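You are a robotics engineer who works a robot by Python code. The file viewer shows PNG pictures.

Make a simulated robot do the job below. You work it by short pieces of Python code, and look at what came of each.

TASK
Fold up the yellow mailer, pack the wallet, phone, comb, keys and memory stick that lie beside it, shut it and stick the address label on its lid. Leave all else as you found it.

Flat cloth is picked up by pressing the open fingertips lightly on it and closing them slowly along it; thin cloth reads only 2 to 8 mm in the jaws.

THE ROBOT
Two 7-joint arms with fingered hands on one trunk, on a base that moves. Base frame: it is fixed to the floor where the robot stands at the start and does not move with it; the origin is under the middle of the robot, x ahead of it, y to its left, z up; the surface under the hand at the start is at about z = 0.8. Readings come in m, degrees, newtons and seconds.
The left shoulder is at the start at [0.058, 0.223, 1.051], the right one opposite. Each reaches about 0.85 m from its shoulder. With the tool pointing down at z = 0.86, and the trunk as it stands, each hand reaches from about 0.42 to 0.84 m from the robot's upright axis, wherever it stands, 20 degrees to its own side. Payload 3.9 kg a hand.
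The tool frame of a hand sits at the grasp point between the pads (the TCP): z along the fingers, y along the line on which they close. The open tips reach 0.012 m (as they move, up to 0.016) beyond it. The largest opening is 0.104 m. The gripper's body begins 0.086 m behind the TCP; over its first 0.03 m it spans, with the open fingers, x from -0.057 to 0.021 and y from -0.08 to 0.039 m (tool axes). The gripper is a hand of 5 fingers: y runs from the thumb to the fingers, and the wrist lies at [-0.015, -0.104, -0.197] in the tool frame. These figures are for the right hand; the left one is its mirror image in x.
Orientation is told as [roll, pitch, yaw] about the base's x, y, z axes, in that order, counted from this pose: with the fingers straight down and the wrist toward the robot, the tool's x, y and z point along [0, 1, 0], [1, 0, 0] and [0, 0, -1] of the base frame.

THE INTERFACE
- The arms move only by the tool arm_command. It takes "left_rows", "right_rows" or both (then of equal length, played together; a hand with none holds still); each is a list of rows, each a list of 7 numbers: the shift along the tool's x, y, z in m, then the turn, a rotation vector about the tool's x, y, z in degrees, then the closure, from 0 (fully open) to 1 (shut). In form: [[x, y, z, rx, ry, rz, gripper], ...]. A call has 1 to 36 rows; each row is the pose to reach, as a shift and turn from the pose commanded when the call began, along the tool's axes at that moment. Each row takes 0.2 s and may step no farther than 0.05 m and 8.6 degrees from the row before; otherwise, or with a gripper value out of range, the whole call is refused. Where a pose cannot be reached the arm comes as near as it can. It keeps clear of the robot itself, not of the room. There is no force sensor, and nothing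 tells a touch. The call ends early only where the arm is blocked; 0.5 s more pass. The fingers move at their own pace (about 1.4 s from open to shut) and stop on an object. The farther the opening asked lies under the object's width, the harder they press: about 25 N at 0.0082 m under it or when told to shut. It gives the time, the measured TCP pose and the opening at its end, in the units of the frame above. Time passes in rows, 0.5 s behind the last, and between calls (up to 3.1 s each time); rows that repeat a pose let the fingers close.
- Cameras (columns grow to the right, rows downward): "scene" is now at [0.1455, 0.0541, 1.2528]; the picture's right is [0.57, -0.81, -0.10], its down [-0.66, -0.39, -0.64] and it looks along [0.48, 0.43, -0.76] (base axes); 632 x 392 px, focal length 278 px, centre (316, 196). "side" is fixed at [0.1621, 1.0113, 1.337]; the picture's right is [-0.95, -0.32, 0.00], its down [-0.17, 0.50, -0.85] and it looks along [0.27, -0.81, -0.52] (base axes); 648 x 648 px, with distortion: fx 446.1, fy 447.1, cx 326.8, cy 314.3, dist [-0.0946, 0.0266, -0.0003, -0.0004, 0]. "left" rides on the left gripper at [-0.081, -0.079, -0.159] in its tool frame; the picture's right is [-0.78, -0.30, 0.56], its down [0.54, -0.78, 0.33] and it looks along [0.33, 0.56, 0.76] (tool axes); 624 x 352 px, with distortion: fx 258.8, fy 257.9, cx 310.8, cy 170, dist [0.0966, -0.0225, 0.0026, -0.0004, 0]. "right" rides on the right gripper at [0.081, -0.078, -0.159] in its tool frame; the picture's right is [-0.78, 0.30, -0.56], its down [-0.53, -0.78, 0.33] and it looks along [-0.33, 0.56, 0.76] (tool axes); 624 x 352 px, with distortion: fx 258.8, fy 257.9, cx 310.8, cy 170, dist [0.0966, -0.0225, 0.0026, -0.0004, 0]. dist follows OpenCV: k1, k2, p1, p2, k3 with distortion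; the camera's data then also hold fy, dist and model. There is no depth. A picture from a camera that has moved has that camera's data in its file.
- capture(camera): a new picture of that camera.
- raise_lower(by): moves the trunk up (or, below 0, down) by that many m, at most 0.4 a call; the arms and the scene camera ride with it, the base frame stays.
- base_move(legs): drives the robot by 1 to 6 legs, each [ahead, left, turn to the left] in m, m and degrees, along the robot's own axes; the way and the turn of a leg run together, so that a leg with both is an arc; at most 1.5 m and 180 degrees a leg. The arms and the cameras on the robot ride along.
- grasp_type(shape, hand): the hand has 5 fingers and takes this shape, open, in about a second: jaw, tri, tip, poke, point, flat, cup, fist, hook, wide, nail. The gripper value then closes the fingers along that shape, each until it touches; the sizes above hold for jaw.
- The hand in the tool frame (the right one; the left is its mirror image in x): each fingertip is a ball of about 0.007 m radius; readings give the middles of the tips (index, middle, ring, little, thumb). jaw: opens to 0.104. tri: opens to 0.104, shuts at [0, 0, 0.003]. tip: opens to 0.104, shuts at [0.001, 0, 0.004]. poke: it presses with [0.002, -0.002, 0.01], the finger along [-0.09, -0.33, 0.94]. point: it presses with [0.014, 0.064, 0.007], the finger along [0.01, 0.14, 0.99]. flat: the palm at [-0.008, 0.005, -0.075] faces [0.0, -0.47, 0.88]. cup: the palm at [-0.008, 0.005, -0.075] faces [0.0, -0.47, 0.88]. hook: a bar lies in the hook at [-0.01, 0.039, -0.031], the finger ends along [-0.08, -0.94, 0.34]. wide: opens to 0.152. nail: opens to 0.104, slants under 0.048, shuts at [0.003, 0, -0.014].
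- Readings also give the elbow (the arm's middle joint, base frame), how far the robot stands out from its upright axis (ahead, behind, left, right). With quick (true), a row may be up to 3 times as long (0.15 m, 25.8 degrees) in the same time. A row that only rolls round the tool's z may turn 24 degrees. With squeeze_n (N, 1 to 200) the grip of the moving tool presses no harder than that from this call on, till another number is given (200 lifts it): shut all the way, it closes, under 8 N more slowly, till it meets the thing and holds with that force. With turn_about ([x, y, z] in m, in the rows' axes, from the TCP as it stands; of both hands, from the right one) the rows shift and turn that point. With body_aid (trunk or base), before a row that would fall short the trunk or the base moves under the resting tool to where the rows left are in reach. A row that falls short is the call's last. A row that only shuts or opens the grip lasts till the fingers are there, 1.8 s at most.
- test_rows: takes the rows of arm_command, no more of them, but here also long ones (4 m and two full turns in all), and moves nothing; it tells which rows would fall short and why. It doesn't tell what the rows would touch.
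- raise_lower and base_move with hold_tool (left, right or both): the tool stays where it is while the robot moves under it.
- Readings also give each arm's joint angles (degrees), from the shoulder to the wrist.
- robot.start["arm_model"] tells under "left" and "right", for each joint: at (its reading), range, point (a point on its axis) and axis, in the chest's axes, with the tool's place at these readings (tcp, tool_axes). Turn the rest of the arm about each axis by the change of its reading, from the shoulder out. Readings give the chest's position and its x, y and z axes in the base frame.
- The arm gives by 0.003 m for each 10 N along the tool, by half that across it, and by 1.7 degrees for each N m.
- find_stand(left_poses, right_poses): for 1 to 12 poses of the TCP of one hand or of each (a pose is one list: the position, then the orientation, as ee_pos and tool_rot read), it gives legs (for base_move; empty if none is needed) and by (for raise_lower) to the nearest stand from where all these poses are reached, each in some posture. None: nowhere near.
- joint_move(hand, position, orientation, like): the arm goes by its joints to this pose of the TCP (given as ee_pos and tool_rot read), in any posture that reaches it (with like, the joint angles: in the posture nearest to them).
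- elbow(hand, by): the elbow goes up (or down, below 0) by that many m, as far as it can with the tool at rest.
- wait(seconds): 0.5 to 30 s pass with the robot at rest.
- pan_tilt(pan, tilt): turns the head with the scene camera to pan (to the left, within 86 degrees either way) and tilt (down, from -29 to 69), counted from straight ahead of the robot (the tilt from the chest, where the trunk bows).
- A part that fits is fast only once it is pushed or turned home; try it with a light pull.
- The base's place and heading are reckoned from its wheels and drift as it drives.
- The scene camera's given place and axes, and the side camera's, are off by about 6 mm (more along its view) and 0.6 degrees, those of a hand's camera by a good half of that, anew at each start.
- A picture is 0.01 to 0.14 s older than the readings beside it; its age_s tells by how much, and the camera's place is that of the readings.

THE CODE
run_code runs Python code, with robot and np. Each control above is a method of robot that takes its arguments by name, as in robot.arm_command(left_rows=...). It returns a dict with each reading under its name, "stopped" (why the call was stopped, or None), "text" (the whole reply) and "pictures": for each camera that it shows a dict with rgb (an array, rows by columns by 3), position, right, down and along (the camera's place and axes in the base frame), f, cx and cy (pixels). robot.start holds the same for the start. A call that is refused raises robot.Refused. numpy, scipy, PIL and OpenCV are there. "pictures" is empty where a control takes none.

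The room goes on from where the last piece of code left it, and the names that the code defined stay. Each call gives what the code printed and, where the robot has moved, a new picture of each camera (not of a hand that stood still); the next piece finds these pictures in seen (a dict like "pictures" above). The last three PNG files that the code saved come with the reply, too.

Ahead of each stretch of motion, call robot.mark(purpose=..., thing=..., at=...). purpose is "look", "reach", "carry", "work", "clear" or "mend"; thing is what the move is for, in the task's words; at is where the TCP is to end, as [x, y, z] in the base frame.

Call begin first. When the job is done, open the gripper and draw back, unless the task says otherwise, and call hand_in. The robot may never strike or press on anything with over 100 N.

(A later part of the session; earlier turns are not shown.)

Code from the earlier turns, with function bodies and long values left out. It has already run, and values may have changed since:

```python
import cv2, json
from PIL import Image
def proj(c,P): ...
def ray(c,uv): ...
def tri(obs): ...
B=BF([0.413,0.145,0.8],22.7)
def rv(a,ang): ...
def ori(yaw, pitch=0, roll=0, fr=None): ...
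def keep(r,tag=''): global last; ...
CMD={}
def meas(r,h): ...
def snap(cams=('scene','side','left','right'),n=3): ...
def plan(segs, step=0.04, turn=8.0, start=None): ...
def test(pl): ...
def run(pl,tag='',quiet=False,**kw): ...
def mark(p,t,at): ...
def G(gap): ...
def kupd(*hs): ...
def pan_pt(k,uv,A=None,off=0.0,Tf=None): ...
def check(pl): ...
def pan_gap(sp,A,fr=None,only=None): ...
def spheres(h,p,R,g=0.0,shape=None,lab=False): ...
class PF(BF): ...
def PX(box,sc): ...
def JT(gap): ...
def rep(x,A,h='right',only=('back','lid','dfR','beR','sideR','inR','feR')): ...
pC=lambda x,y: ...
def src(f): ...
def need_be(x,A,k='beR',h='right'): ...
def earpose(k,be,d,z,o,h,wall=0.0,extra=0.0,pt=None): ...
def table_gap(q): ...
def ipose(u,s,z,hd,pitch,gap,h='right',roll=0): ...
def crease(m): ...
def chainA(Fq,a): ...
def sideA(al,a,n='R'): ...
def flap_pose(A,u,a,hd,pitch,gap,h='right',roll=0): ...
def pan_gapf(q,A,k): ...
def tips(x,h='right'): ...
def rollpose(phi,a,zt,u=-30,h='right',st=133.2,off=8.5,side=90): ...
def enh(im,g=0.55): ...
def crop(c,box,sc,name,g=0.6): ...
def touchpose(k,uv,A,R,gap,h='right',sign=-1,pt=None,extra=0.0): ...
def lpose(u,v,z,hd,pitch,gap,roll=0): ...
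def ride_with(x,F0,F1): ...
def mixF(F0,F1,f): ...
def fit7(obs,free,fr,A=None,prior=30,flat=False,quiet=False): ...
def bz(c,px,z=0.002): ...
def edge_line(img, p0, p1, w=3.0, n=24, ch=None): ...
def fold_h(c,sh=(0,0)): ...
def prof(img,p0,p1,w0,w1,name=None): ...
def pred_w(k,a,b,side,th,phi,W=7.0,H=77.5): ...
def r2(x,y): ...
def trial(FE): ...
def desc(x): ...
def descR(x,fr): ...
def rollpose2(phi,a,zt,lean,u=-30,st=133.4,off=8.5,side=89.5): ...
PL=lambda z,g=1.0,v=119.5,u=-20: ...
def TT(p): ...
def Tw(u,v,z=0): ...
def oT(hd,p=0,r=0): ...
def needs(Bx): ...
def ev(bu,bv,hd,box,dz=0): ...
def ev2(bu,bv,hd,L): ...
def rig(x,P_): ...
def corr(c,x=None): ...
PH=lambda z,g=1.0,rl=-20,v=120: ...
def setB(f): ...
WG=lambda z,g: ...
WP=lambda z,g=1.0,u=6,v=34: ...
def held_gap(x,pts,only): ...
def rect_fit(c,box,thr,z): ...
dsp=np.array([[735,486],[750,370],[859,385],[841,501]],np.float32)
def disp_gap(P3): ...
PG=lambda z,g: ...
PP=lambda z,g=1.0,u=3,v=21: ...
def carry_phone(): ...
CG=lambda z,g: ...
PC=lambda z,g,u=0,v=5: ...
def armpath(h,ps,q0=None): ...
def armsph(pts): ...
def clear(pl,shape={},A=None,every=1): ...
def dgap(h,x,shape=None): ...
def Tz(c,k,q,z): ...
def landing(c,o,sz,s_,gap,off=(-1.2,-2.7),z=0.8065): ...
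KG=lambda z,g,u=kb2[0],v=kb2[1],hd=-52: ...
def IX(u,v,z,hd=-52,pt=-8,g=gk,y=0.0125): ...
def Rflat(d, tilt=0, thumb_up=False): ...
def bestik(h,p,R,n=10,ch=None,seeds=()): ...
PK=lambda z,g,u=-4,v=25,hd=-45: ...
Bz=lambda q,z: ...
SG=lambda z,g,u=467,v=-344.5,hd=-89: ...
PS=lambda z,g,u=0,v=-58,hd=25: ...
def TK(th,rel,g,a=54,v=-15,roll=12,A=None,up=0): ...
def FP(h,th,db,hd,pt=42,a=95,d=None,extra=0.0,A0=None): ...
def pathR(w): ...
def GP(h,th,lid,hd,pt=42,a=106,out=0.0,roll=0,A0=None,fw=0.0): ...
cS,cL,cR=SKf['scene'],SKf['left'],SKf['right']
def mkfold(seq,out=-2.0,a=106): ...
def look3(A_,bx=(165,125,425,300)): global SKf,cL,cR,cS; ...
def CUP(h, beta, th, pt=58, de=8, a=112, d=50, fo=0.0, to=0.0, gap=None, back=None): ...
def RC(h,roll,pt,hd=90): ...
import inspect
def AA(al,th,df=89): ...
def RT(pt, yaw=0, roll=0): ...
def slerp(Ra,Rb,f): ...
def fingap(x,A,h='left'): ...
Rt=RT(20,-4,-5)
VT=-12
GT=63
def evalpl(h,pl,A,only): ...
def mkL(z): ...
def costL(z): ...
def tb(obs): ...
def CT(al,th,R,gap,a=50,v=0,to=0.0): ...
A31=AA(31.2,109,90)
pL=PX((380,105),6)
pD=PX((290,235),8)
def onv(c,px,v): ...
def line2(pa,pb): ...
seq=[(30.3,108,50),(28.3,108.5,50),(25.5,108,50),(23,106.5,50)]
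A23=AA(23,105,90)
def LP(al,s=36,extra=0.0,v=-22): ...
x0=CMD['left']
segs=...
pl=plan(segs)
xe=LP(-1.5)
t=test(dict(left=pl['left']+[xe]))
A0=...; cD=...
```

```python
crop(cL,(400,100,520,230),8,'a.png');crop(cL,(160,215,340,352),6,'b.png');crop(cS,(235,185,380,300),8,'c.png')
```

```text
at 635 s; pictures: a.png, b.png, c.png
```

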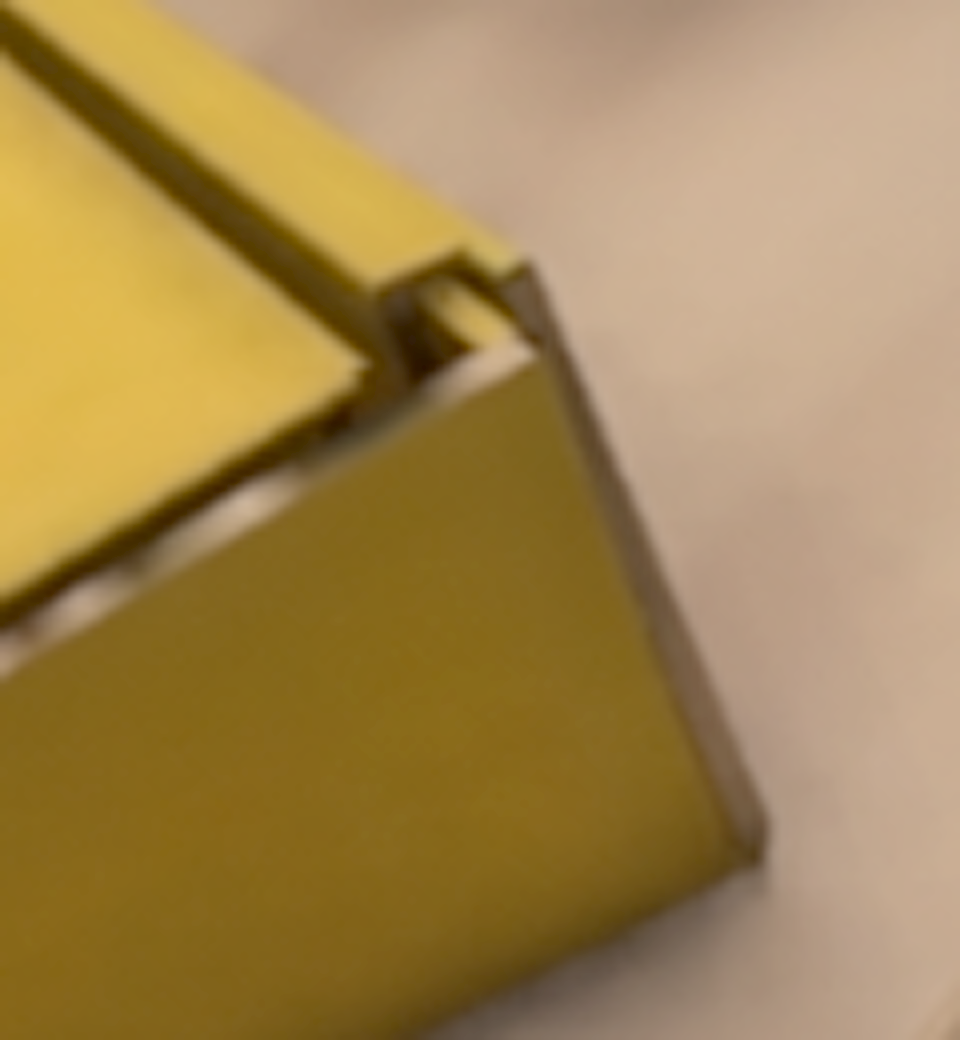

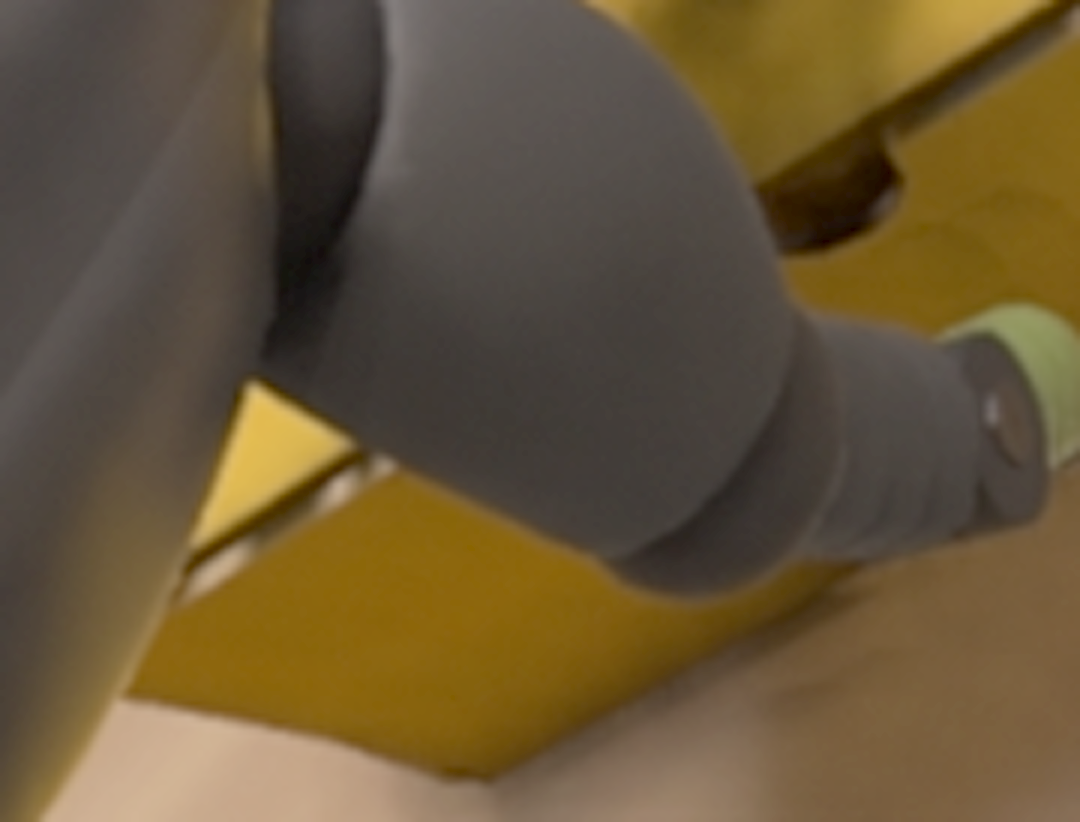

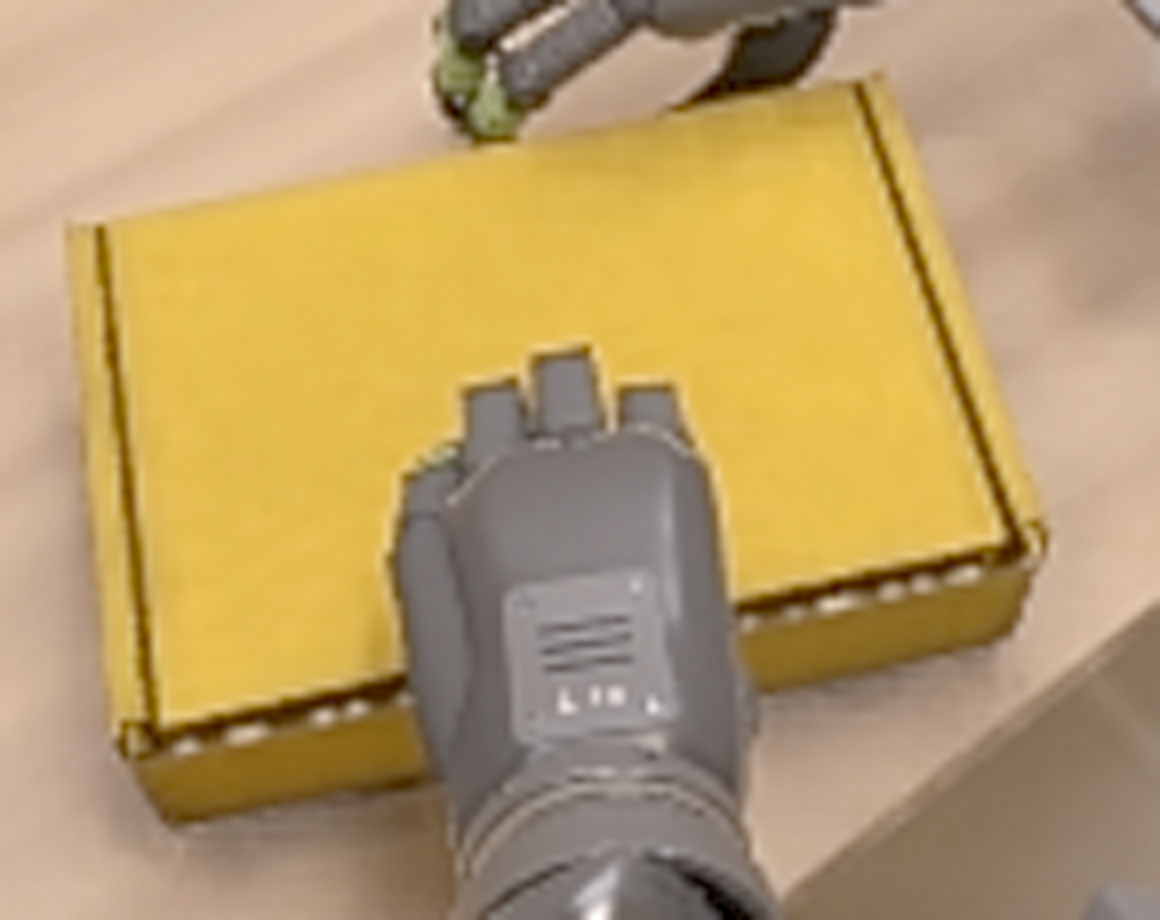

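```python
x0=CMD['left'];print(tips(x0,'left'))
def TH(u,v,z): return (B.w(np.array([u,v,z])/1000)-Rt@JT(GT/1000),Rt,x0[2])
pl=plan([dict(left=TH(-104,-16,65)),dict(left=TH(-95,-20,66)),dict(left=TH(-84,-20,66),n=3)])
for x in pl['left']: print(rep(x,dict(A0,front=86),'left',only=('lid','front')))
t=test(pl)
mark('work','mailer front wall',pl['left'][-1][0]);r=run(pl,'front wall home')
look3(A0);crop(cL,(400,100,540,250),7,'a.png');crop(cS,(235,185,380,300),8,'b.png');cD=snap(('side',),3)['side'];crop(cD,(290,235,430,360),8,'c.png')
```

```text
(array([-40., -22.,  86.]), array([-112.,  -11.,   59.]))
low 56 thumb | front 11th lid 3fi
low 58 thumb | front 2th lid 4fi
low 58 thumb | front -1th lid 4fi
low 58 thumb | front -5th lid 4fi
low 58 thumb | front -9th lid 4fi
TEST 5 every row is in reach
left fingertips at the last pose, as now bent (base frame): [[0.364, 0.127, 0.892], [0.368, 0.143, 0.891], [0.374, 0.159, 0.895], [0.376, 0.175, 0.906], [0.295, 0.153, 0.866]]
t 636.3 rows 5
  left box [-48.8 -21.4  81.8] err mm [-1.1  1.2  0.2] rot err 0.2 gap 0.0663 q [3.9, 5.3, -64.8, 117.6, -44.0, -84.6, 60.3]
  right box [ 90.5 -25.2  46.7] err mm [-0.4  1.  -1. ] rot err 0.2 gap 0.0424 q [38.4, 17.9, -38.6, 53.9, 110.2, -78.3, -94.3]
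at 636 s; pictures: scene, left, side, a.png, b.png, c.png
```

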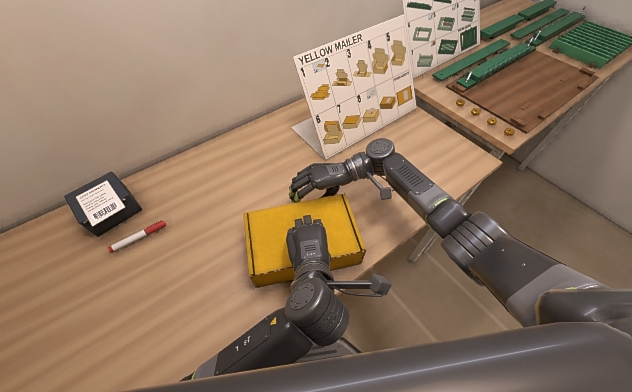

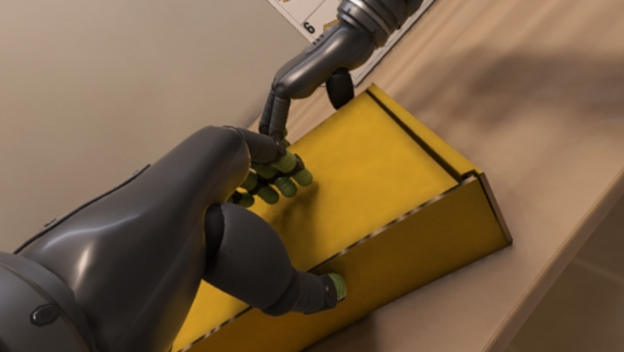

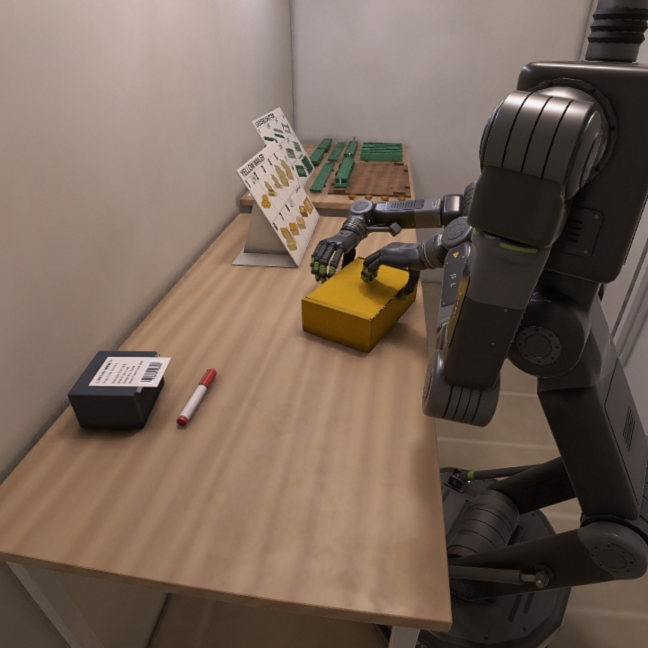

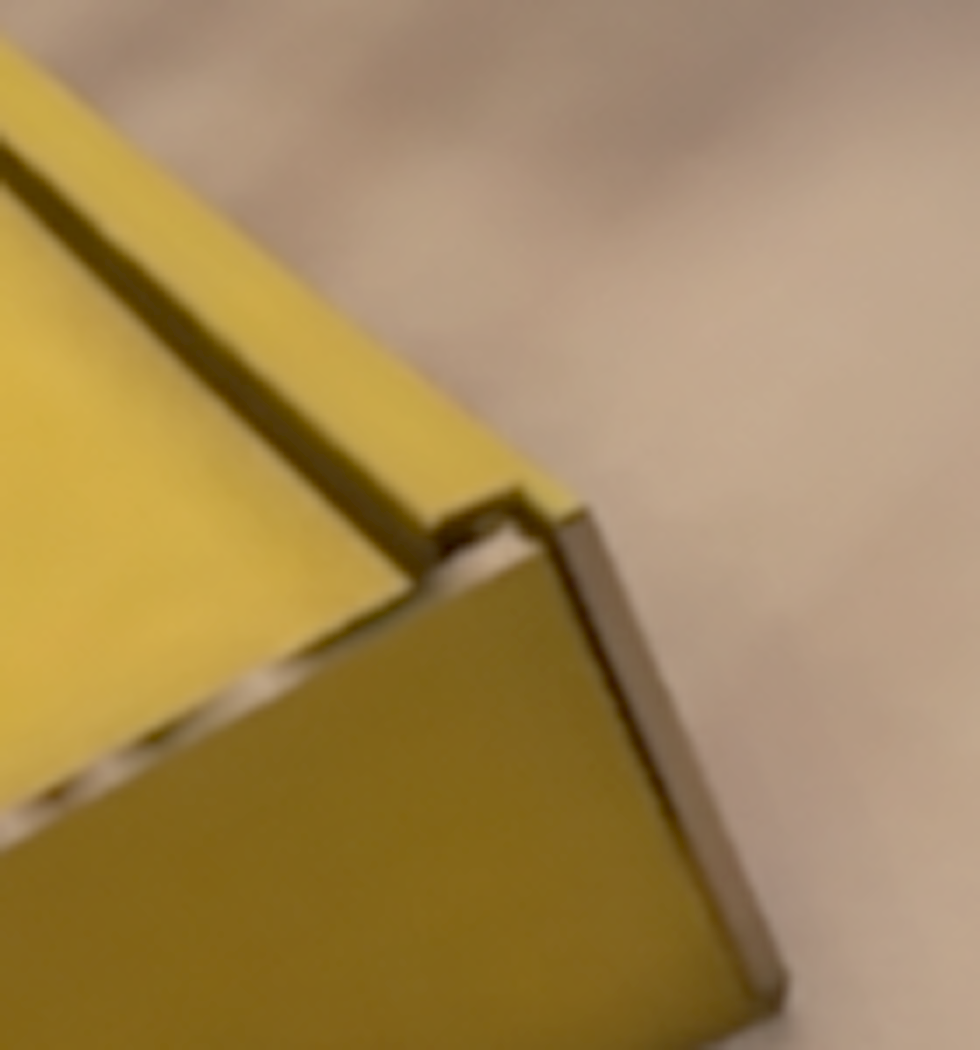

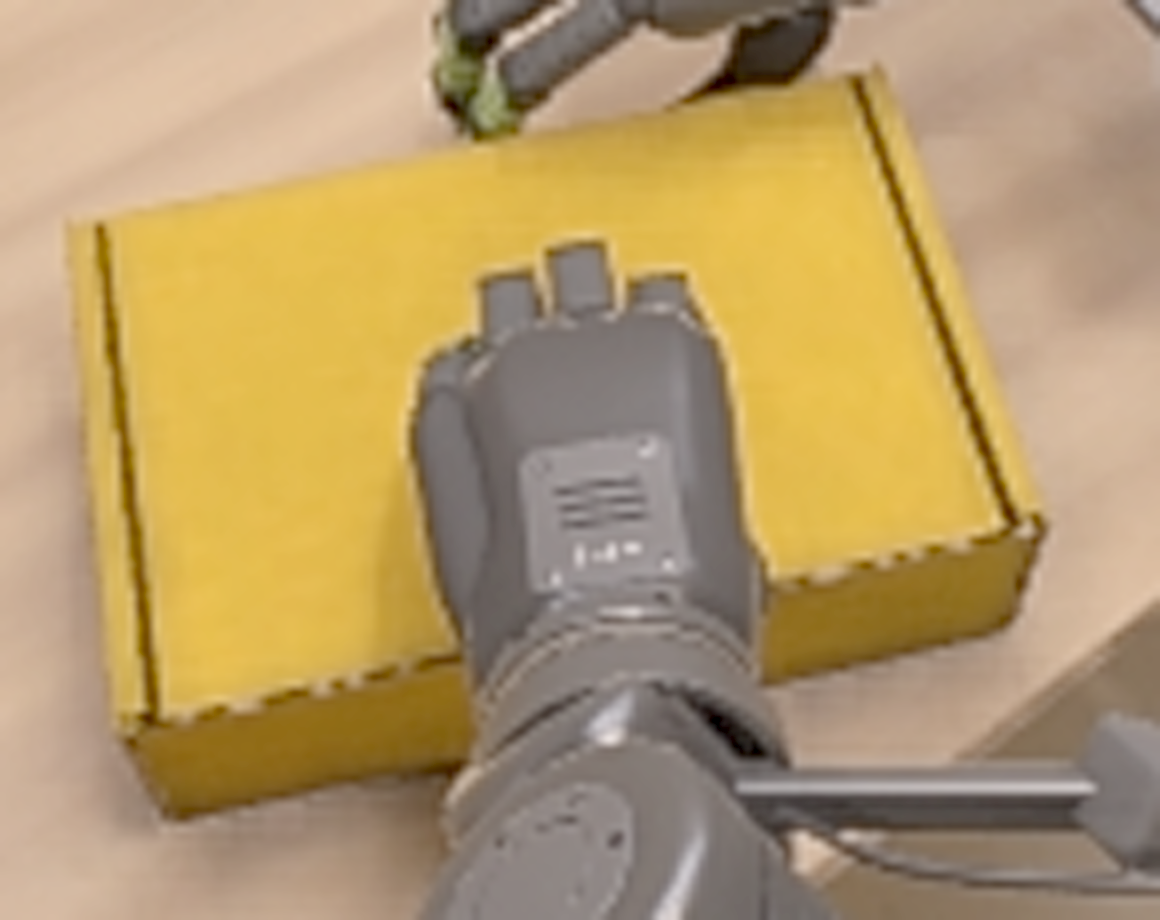

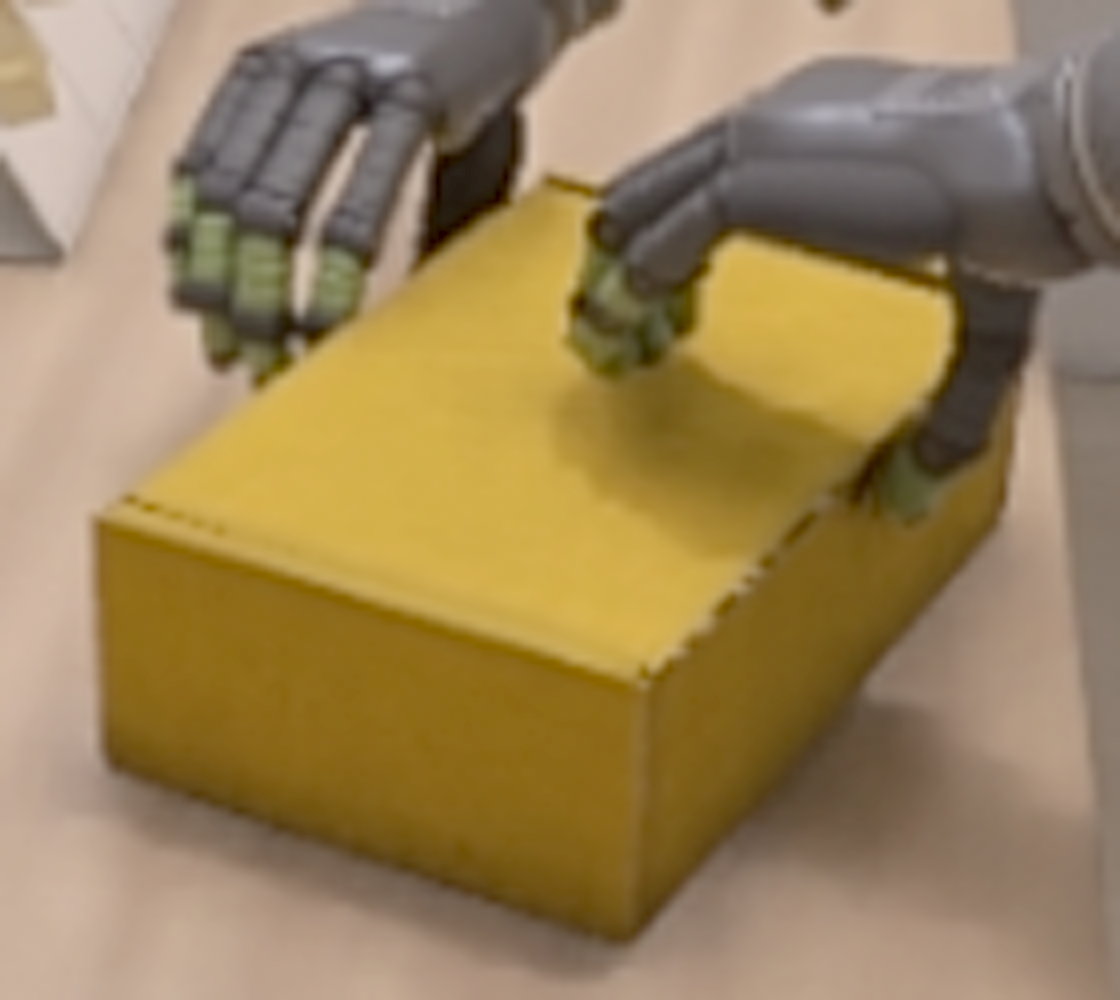

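```python
crop(cS,(55,160,175,260),9,'a.png',g=0.8);crop(cD,(60,340,230,440),7,'b.png',g=0.8);crop(cS,(300,60,420,160),9,'c.png',g=1.0)
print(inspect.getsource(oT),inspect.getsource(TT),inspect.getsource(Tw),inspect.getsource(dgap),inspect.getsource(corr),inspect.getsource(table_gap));print(dsp)
```

```text
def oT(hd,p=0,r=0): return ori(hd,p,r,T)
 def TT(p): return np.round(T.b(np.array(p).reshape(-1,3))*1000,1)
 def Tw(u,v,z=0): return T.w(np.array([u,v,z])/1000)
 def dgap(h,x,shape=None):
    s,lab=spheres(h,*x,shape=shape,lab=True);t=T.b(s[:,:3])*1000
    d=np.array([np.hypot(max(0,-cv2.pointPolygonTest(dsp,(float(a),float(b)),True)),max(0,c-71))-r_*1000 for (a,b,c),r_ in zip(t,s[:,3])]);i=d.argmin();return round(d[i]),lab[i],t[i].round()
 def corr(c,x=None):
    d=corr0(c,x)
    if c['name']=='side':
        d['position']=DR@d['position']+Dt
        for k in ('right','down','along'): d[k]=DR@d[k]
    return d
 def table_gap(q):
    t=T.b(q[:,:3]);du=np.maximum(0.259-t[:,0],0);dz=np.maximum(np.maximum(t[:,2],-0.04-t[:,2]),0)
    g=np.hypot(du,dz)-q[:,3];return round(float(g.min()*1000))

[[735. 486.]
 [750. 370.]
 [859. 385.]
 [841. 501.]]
at 636 s; pictures: a.png, b.png, c.png
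```

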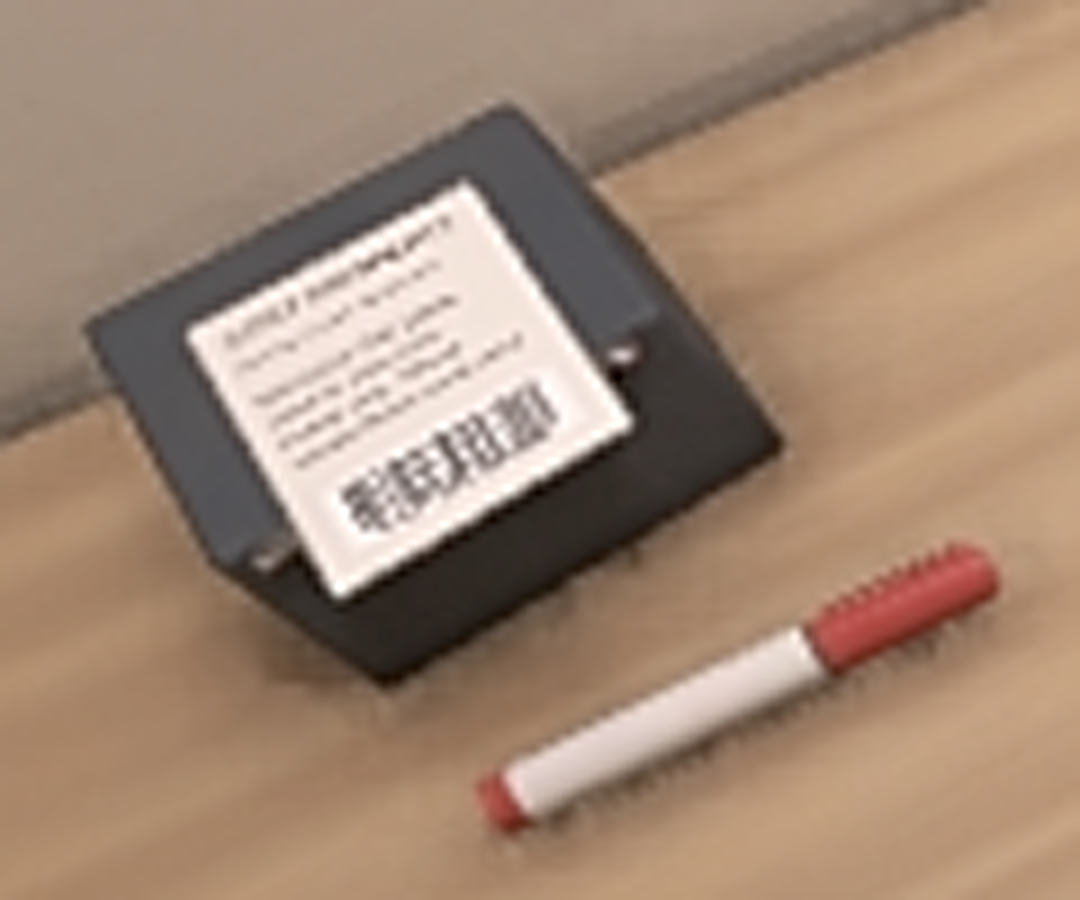

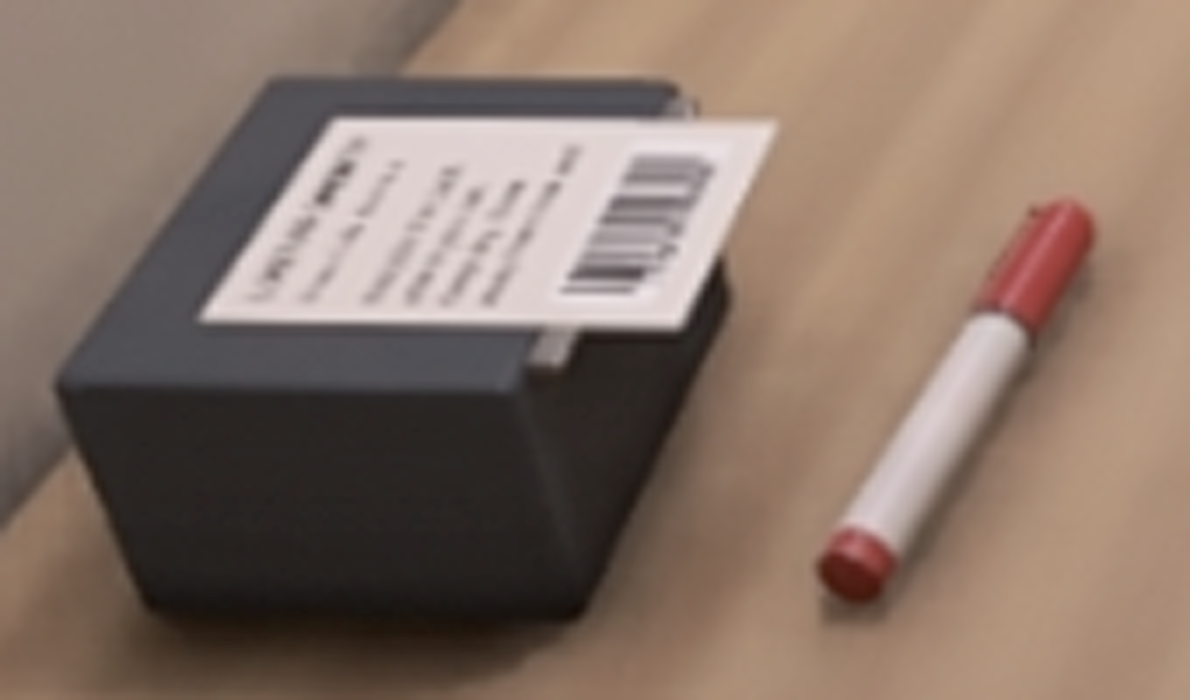

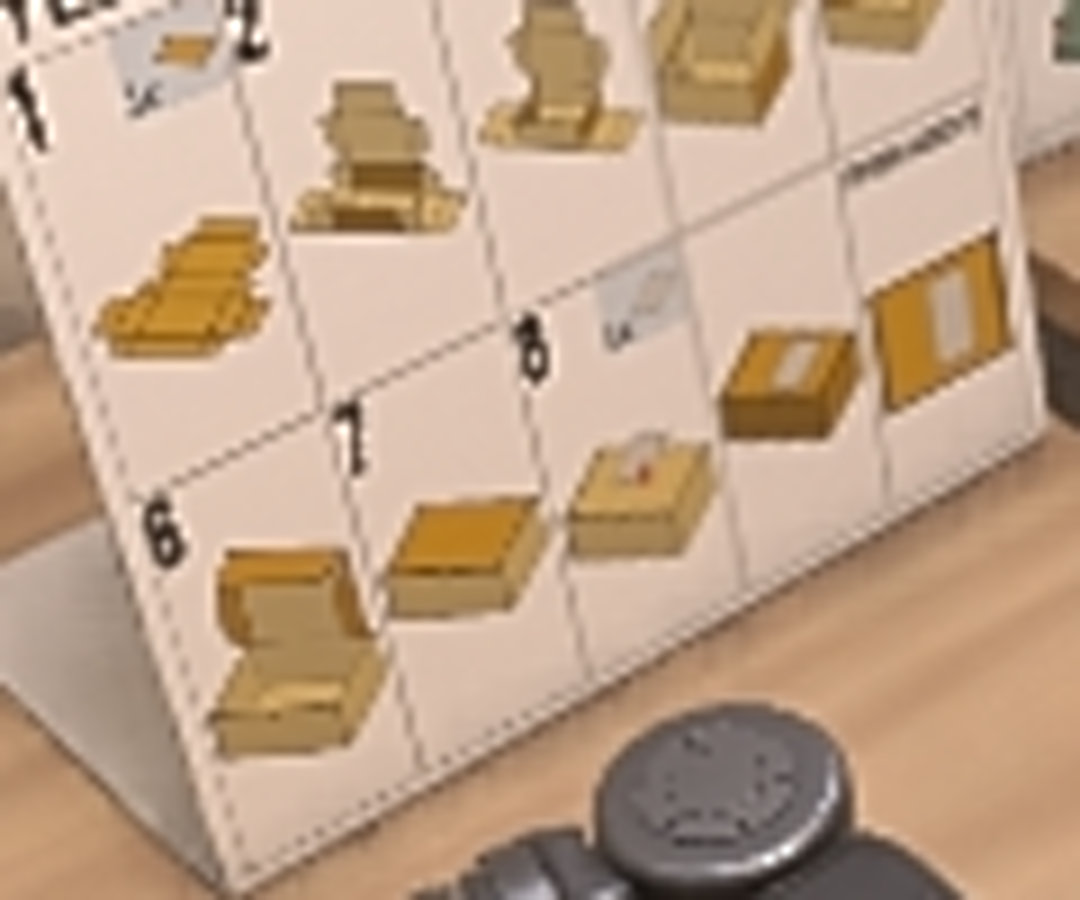

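```python
pS=PX((55,160),9);pD=PX((60,340),7)
LC={}
for k,a,b in (('FL',(338,603),(684,331)),('FR',(636,423),(779,120)),('BR',(465,178),(333,117)),('BL',(183,333),(198,321))):
    p,e=tri([(corr(cS),pS(*a)),(corr(cD),pD(*b))]);LC[k]=p;print(k,TT(p),e)
for k,a,b in (('bar L',(262,568),(562,368)),('bar R',(640,355),(697,102)),('mark L',(492,805),(853,572)),('mark R',(990,572),(1075,205))):
    p,e=tri([(corr(cS),pS(*a)),(corr(cD),pD(*b))]);print(k,TT(p),e)
cS8=snap(('scene',),10)['scene'];crop(cS8,(376,78,420,114),24,'a.png',g=1.0)
```

```text
FL [[702.  463.5  70.3]] [0.0017, 0.0017]
FR [[713.9 385.7  70.6]] [0.0012, 0.0012]
BR [[829.5 401.5  70.8]] [0.0025, 0.0025]
BL [[818.4 478.5  70.3]] [0.0026, 0.0026]
bar L [[725.9 477.7  68.6]] [0.0023, 0.0023]
bar R [[739.5 379.2  68.1]] [0.0009, 0.0009]
mark L [[670.8 469.8   6.2]] [0.0027, 0.0027]
mark R [[662.9 334.5   8.7]] [0.0001, 0.0001]
at 636 s; pictures: a.png
```

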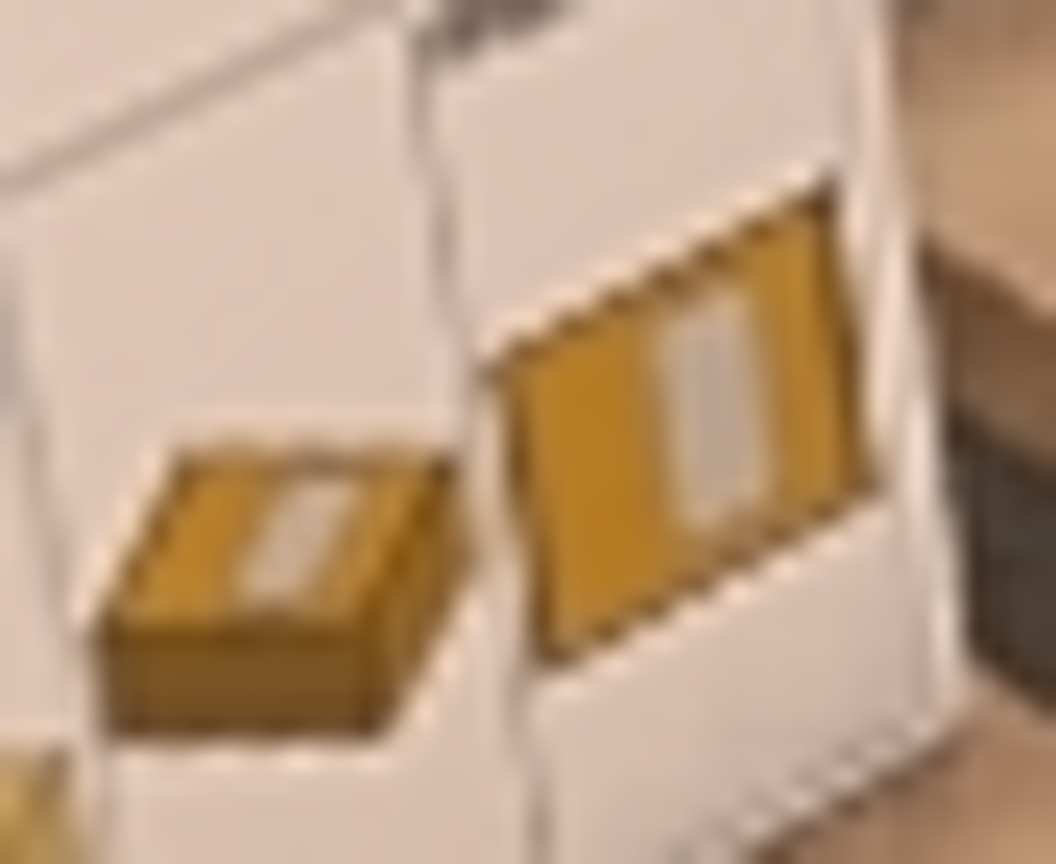

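```python
fm=(LC['FL']+LC['FR'])/2;bm=(LC['BL']+LC['BR'])/2;yaw=np.degrees(np.arctan2(*(bm-fm)[[1,0]]))
Lb=PF(fm,rv([0,0,1],yaw));print(yaw,TT(fm),np.linalg.norm(bm-fm))
PT=62;Rl=ori(0,PT,0,Lb)
def LPo(u,z,v=0,R=None,g=G(0.04)): return (Lb.w(np.array([u,v,z])/1000),Rl if R is None else R,g)
x0=CMD['left'];xpre=LPo(-50,8);xg=LPo(10,6)
p1=(x0[0]+B.R@np.array([-0.012,0.002,0.008]),x0[1],x0[2])
p2=(x0[0]+B.R@np.array([-0.014,0.03,0.05]),slerp(x0[1],Rl,0.14),x0[2])
p3=(B.w(np.array([10,120,140])/1000),slerp(x0[1],Rl,0.55),G(0.055))
pl=plan([dict(left=p1),dict(left=p2),dict(left=p3),dict(left=(xpre[0]+Lb.R@np.array([-0.03,-0.015,0.012]),slerp(x0[1],Rl,0.97),xpre[2]),step=0.045),dict(left=xpre,n=2)])
pg=plan([dict(left=xg,n=3)],start=dict(CMD,left=list(xpre)))
al=dict(left=pl['left']+pg['left'])
clear(al,A=A0);check(al);t=test(al)
print([pan_gap(spheres('left',*x),A0,only=['lid'])['lid'][0] for x in pl['left']])
```

```text
18.914814624844 [[707.9 424.6  70.5]] 0.11702083236891361
left
  0 [336.  84.  90.] hand front 9 arm sideL 157 disp 444 tab 66 e0.0000 m24 [  3.   6. -66. 120. -45. -86.  60.]
  1 [340.  98. 111.] hand front 15 arm sideL 167 disp 436 tab 66 e0.0000 m21 [  3.   6. -67. 123. -50. -89.  59.]
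  2 [345. 111. 132.] hand front 30 arm sideL 176 disp 431 tab 66 e0.0000 m18 [  2.   6. -68. 126. -54. -92.  57.]
  3 [373. 130. 134.] hand lid 25 arm sideL 169 disp 402 tab 66 e0.0000 m18 [  3.   9. -67. 126. -58. -91.  60.]
  4 [400. 149. 136.] hand lid 25 arm sideL 160 disp 373 tab 68 e0.0000 m18 [  3.  12. -65. 126. -61. -91.  63.]
  5 [428. 167. 138.] hand lid 26 arm sideL 149 disp 346 tab 71 e0.0000 m19 [  3.  16. -63. 125. -64. -90.  66.]
  6 [455. 186. 140.] hand lid 26 arm sideL 133 disp 317 tab 75 e0.0000 m21 [  4.  18. -62. 123. -67. -90.  70.]
  7 [480. 217. 133.] hand sideL 30 arm sideL 116 disp 281 tab 85 e0.0000 m21 [  3.  24. -59. 123. -67. -89.  75.]
  8 [505. 247. 126.] hand sideL 57 arm sideL 97 disp 247 tab 91 e0.0000 m22 [  2.  29. -57. 122. -68. -87.  80.]
  9 [530. 278. 119.] hand front 61 arm sideL 84 disp 214 tab 84 e0.0000 m24 [  1.  34. -54. 120. -68. -86.  86.]
  10 [555. 308. 112.] hand sideL 42 arm sideL 80 disp 184 tab 77 e0.0000 m26 [ -0.  38. -52. 118. -68. -86.  92.]
  11 [580. 338. 105.] hand sideL 31 arm sideL 86 disp 154 tab 70 e0.0000 m30 [ -1.  41. -50. 114. -69. -85.  98.]
  12 [606. 369.  98.] hand sideL 42 arm sideL 101 disp 126 tab 63 e0.0000 m31 [ -1.  44. -48. 110. -69. -84. 104.]
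  13 [631. 399.  90.] hand sideL 67 arm sideL 123 disp 99 tab 48 e0.0000 m31 [ -1.  46. -46. 105. -70. -84. 110.]
  14 [644. 409.  84.] hand sideL 79 arm sideL 133 disp 83 tab 40 e0.0000 m33 [ -0.  46. -45. 102. -70. -82. 113.]
  15 [658. 418.  78.] hand sideL 91 arm sideL 144 disp 67 tab 31 e0.0000 m34 [  0.  46. -45.  98. -70. -81. 116.]
  16 [678. 421.  78.] hand sideL 101 arm sideL 153 disp 49 tab 30 e0.0000 m36 [  2.  46. -44.  95. -69. -79. 117.]
  17 [698. 423.  77.] hand sideL 112 arm sideL 164 disp 33 tab 30 e0.0000 m39 [  5.  46. -44.  92. -68. -76. 118.]
  18 [718. 426.  76.] hand sideL 122 arm sideL 174 disp 21 tab 29 e0.0000 m41 [  7.  45. -44.  89. -67. -74. 119.]
min hand gap 0.091 at row 0
TEST 19 every row is in reach
left fingertips at the last pose, as now bent (base frame): [[0.648, 0.559, 0.909], [0.642, 0.575, 0.908], [0.634, 0.59, 0.912], [0.62, 0.601, 0.919], [0.608, 0.552, 0.836]]
[12, 16, 31, 25, 25, 26, 26, 39, 67, 61, 43, 37, 52, 78, 90, 102]
at 636 s; pictures: scene, side
```

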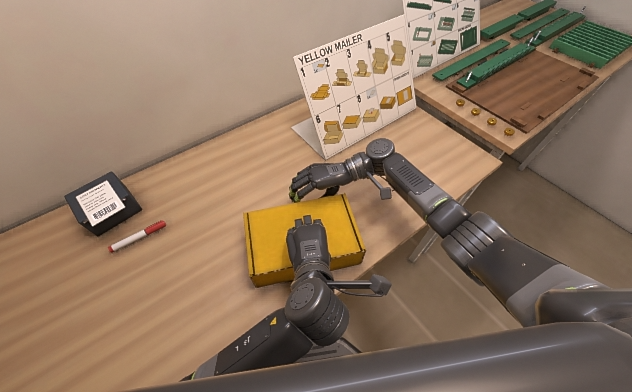

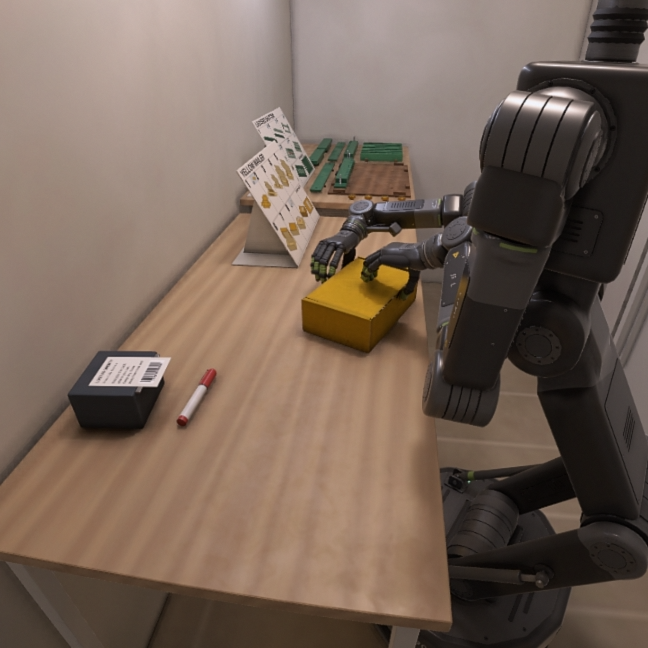

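```python
Rp=ori(0,PT);xp=(B.w(np.array([-46,-20,101])/1000),Rp,1.0)
pc=plan([dict(left=LPo(-20,70)),dict(left=(B.w(np.array([-46,-20,170])/1000),Rp,1.0)),dict(left=xp)],start=dict(CMD,left=list(xg)))
t=test(dict(left=al['left'][1::2]+pc['left']))
ap=armpath('left',al['left']+pc['left']);print([a[0].round() for a in ap[-4:]],[round(a[2]) for a in ap[19:]])
if 'short' not in t['text']:
    mark('reach','address label',xpre[0]);r=run(pl,'to label')
    look3(A0);crop(cS,(235,185,380,300),8,'b.png');cD=snap(('side',),3)['side'];crop(cD,(60,300,300,440),5,'c.png',g=0.8)
    Image.fromarray(cv2.resize(cL['rgb'],None,fx=2,fy=2,interpolation=cv2.INTER_CUBIC)).save('a.png')
```

```text
TEST 26 every row is in reach
left fingertips at the last pose, as now bent (base frame): [[0.352, 0.135, 0.934], [0.355, 0.152, 0.933], [0.356, 0.169, 0.937], [0.349, 0.186, 0.944], [0.314, 0.149, 0.861]]
[array([  3.,  11., -74., 111., -92., -82.,  80.]), array([  3.,   7., -76., 108., -93., -81.,  79.]), array([  3.,   7., -77., 102., -94., -82.,  85.]), array([  3.,   7., -77.,  96., -95., -83.,  92.])] [39, 36, 34, 31, 28, 27, 25, 25, 25, 25, 26, 28, 30, 33, 30, 30, 30]
t 640.1 rows 16
  left box [105.1 414.6  77.3] err mm [-0.6  1.6 -1.2] rot err 0.1 gap 0.0403 q [0.3, 45.9, -44.9, 98.8, -69.9, -81.7, 115.1]
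  right box [ 90.1 -24.8  46.7] err mm [-0.8  1.5 -1. ] rot err 0.2 gap 0.0429 q [38.3, 18.0, -38.6, 54.2, 110.1, -78.3, -94.3]
at 640 s; pictures: scene, left, side, b.png, c.png, a.png
```

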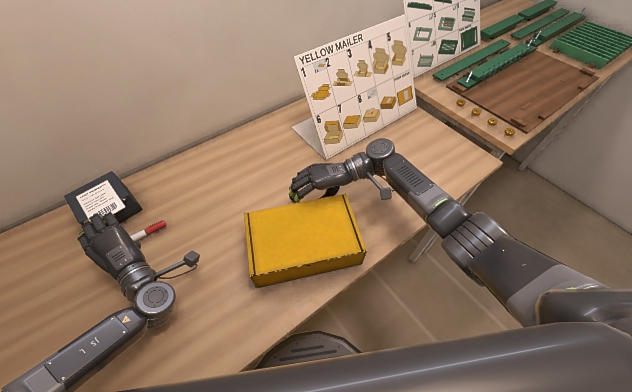

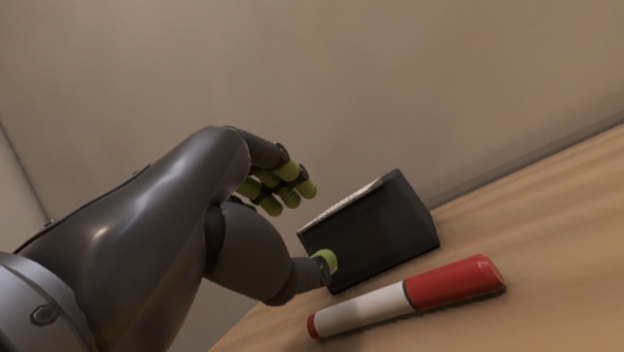

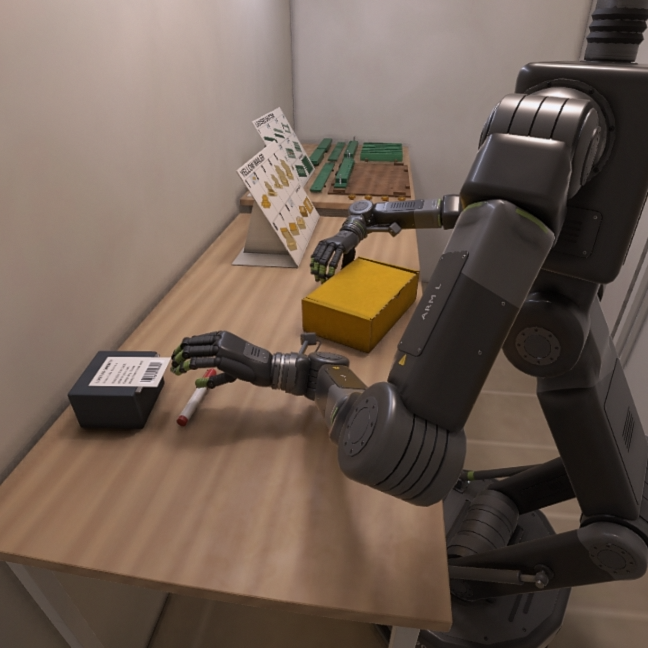

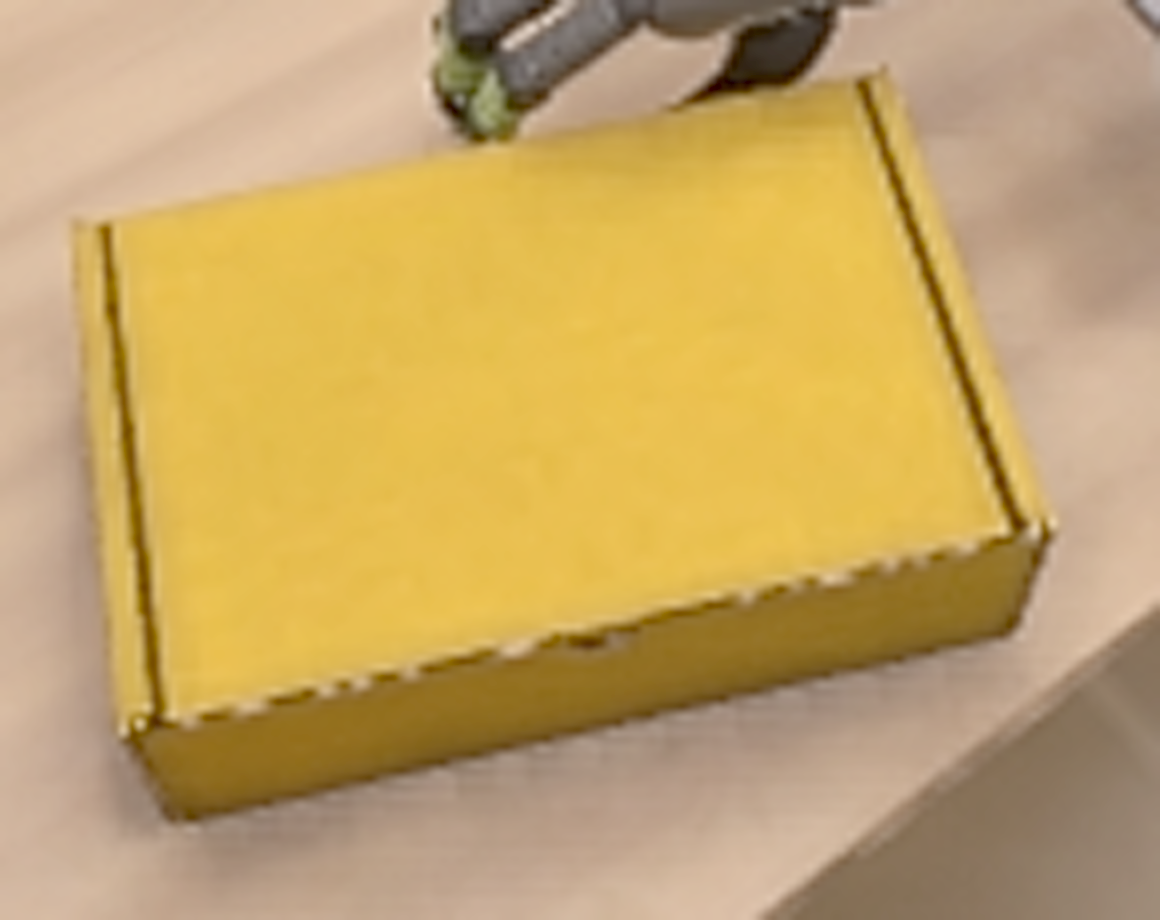

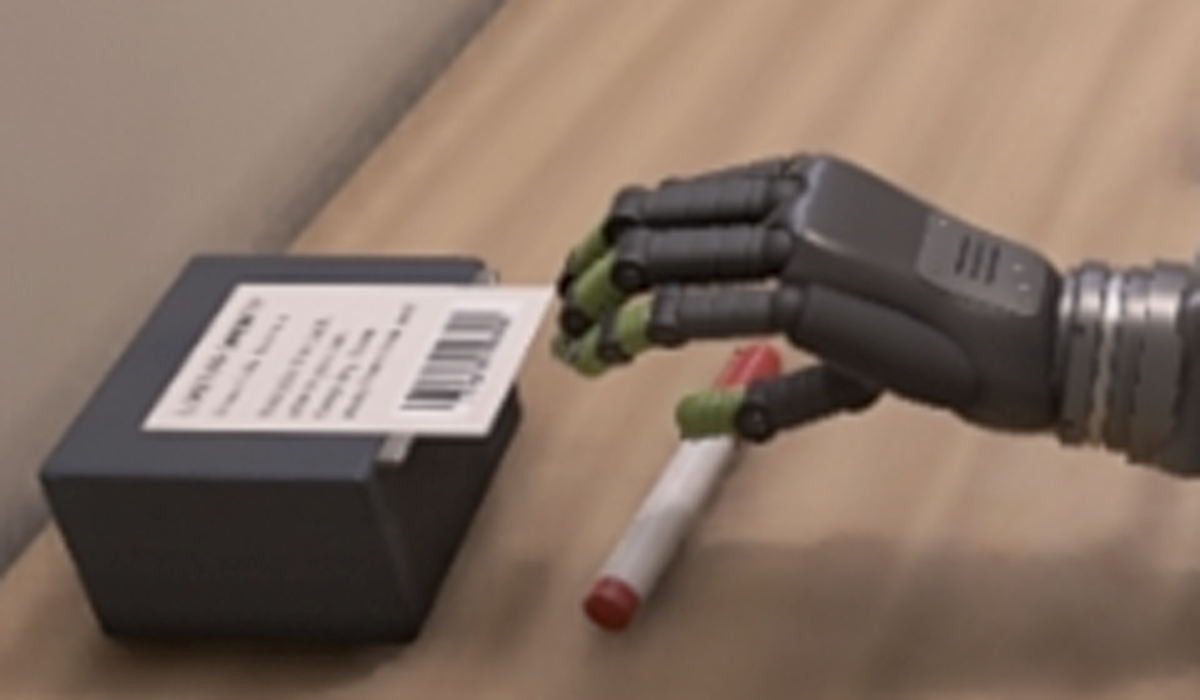

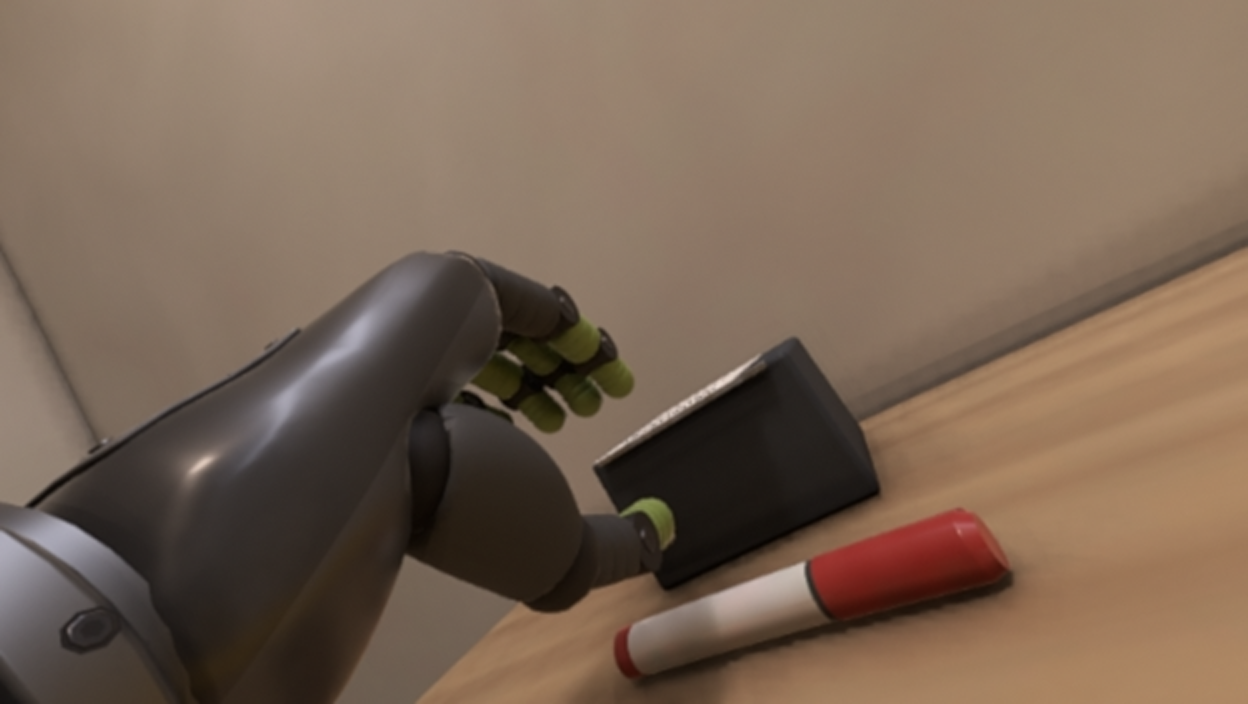

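```python
def dots(c,P,box,sc,name,g=0.7):
    im=enh(cv2.resize(c['rgb'][box[1]:box[3],box[0]:box[2]],None,fx=sc,fy=sc,interpolation=cv2.INTER_CUBIC),g).copy()
    for uv in proj(corr(c),np.array(P)):
        cv2.circle(im,(int((uv[0]-box[0]+0.5)*sc),int((uv[1]-box[1]+0.5)*sc)),4,(255,0,0),-1)
    Image.fromarray(im).save(name)
kupd('left');p,R=CMD['left'][:2];ft=np.array(last['left_fingertips'])@R.T+p
P=list(LC.values())+list(ft)
dots(cL,P,(270,150,450,300),6,'a.png');dots(cD,P,(60,320,260,440),6,'b.png');dots(cS,P,(55,160,175,260),9,'c.png')
print((Lb.b(ft)*1000).round(1))
```

```text
[[-33.9  -5.5  29.7]
 [-32.6  11.7  30.9]
 [-37.4  27.4  32.5]
 [-46.8  44.4  39.6]
 [-60.6   0.4 -19.1]]
at 640 s; pictures: a.png, b.png, c.png
```

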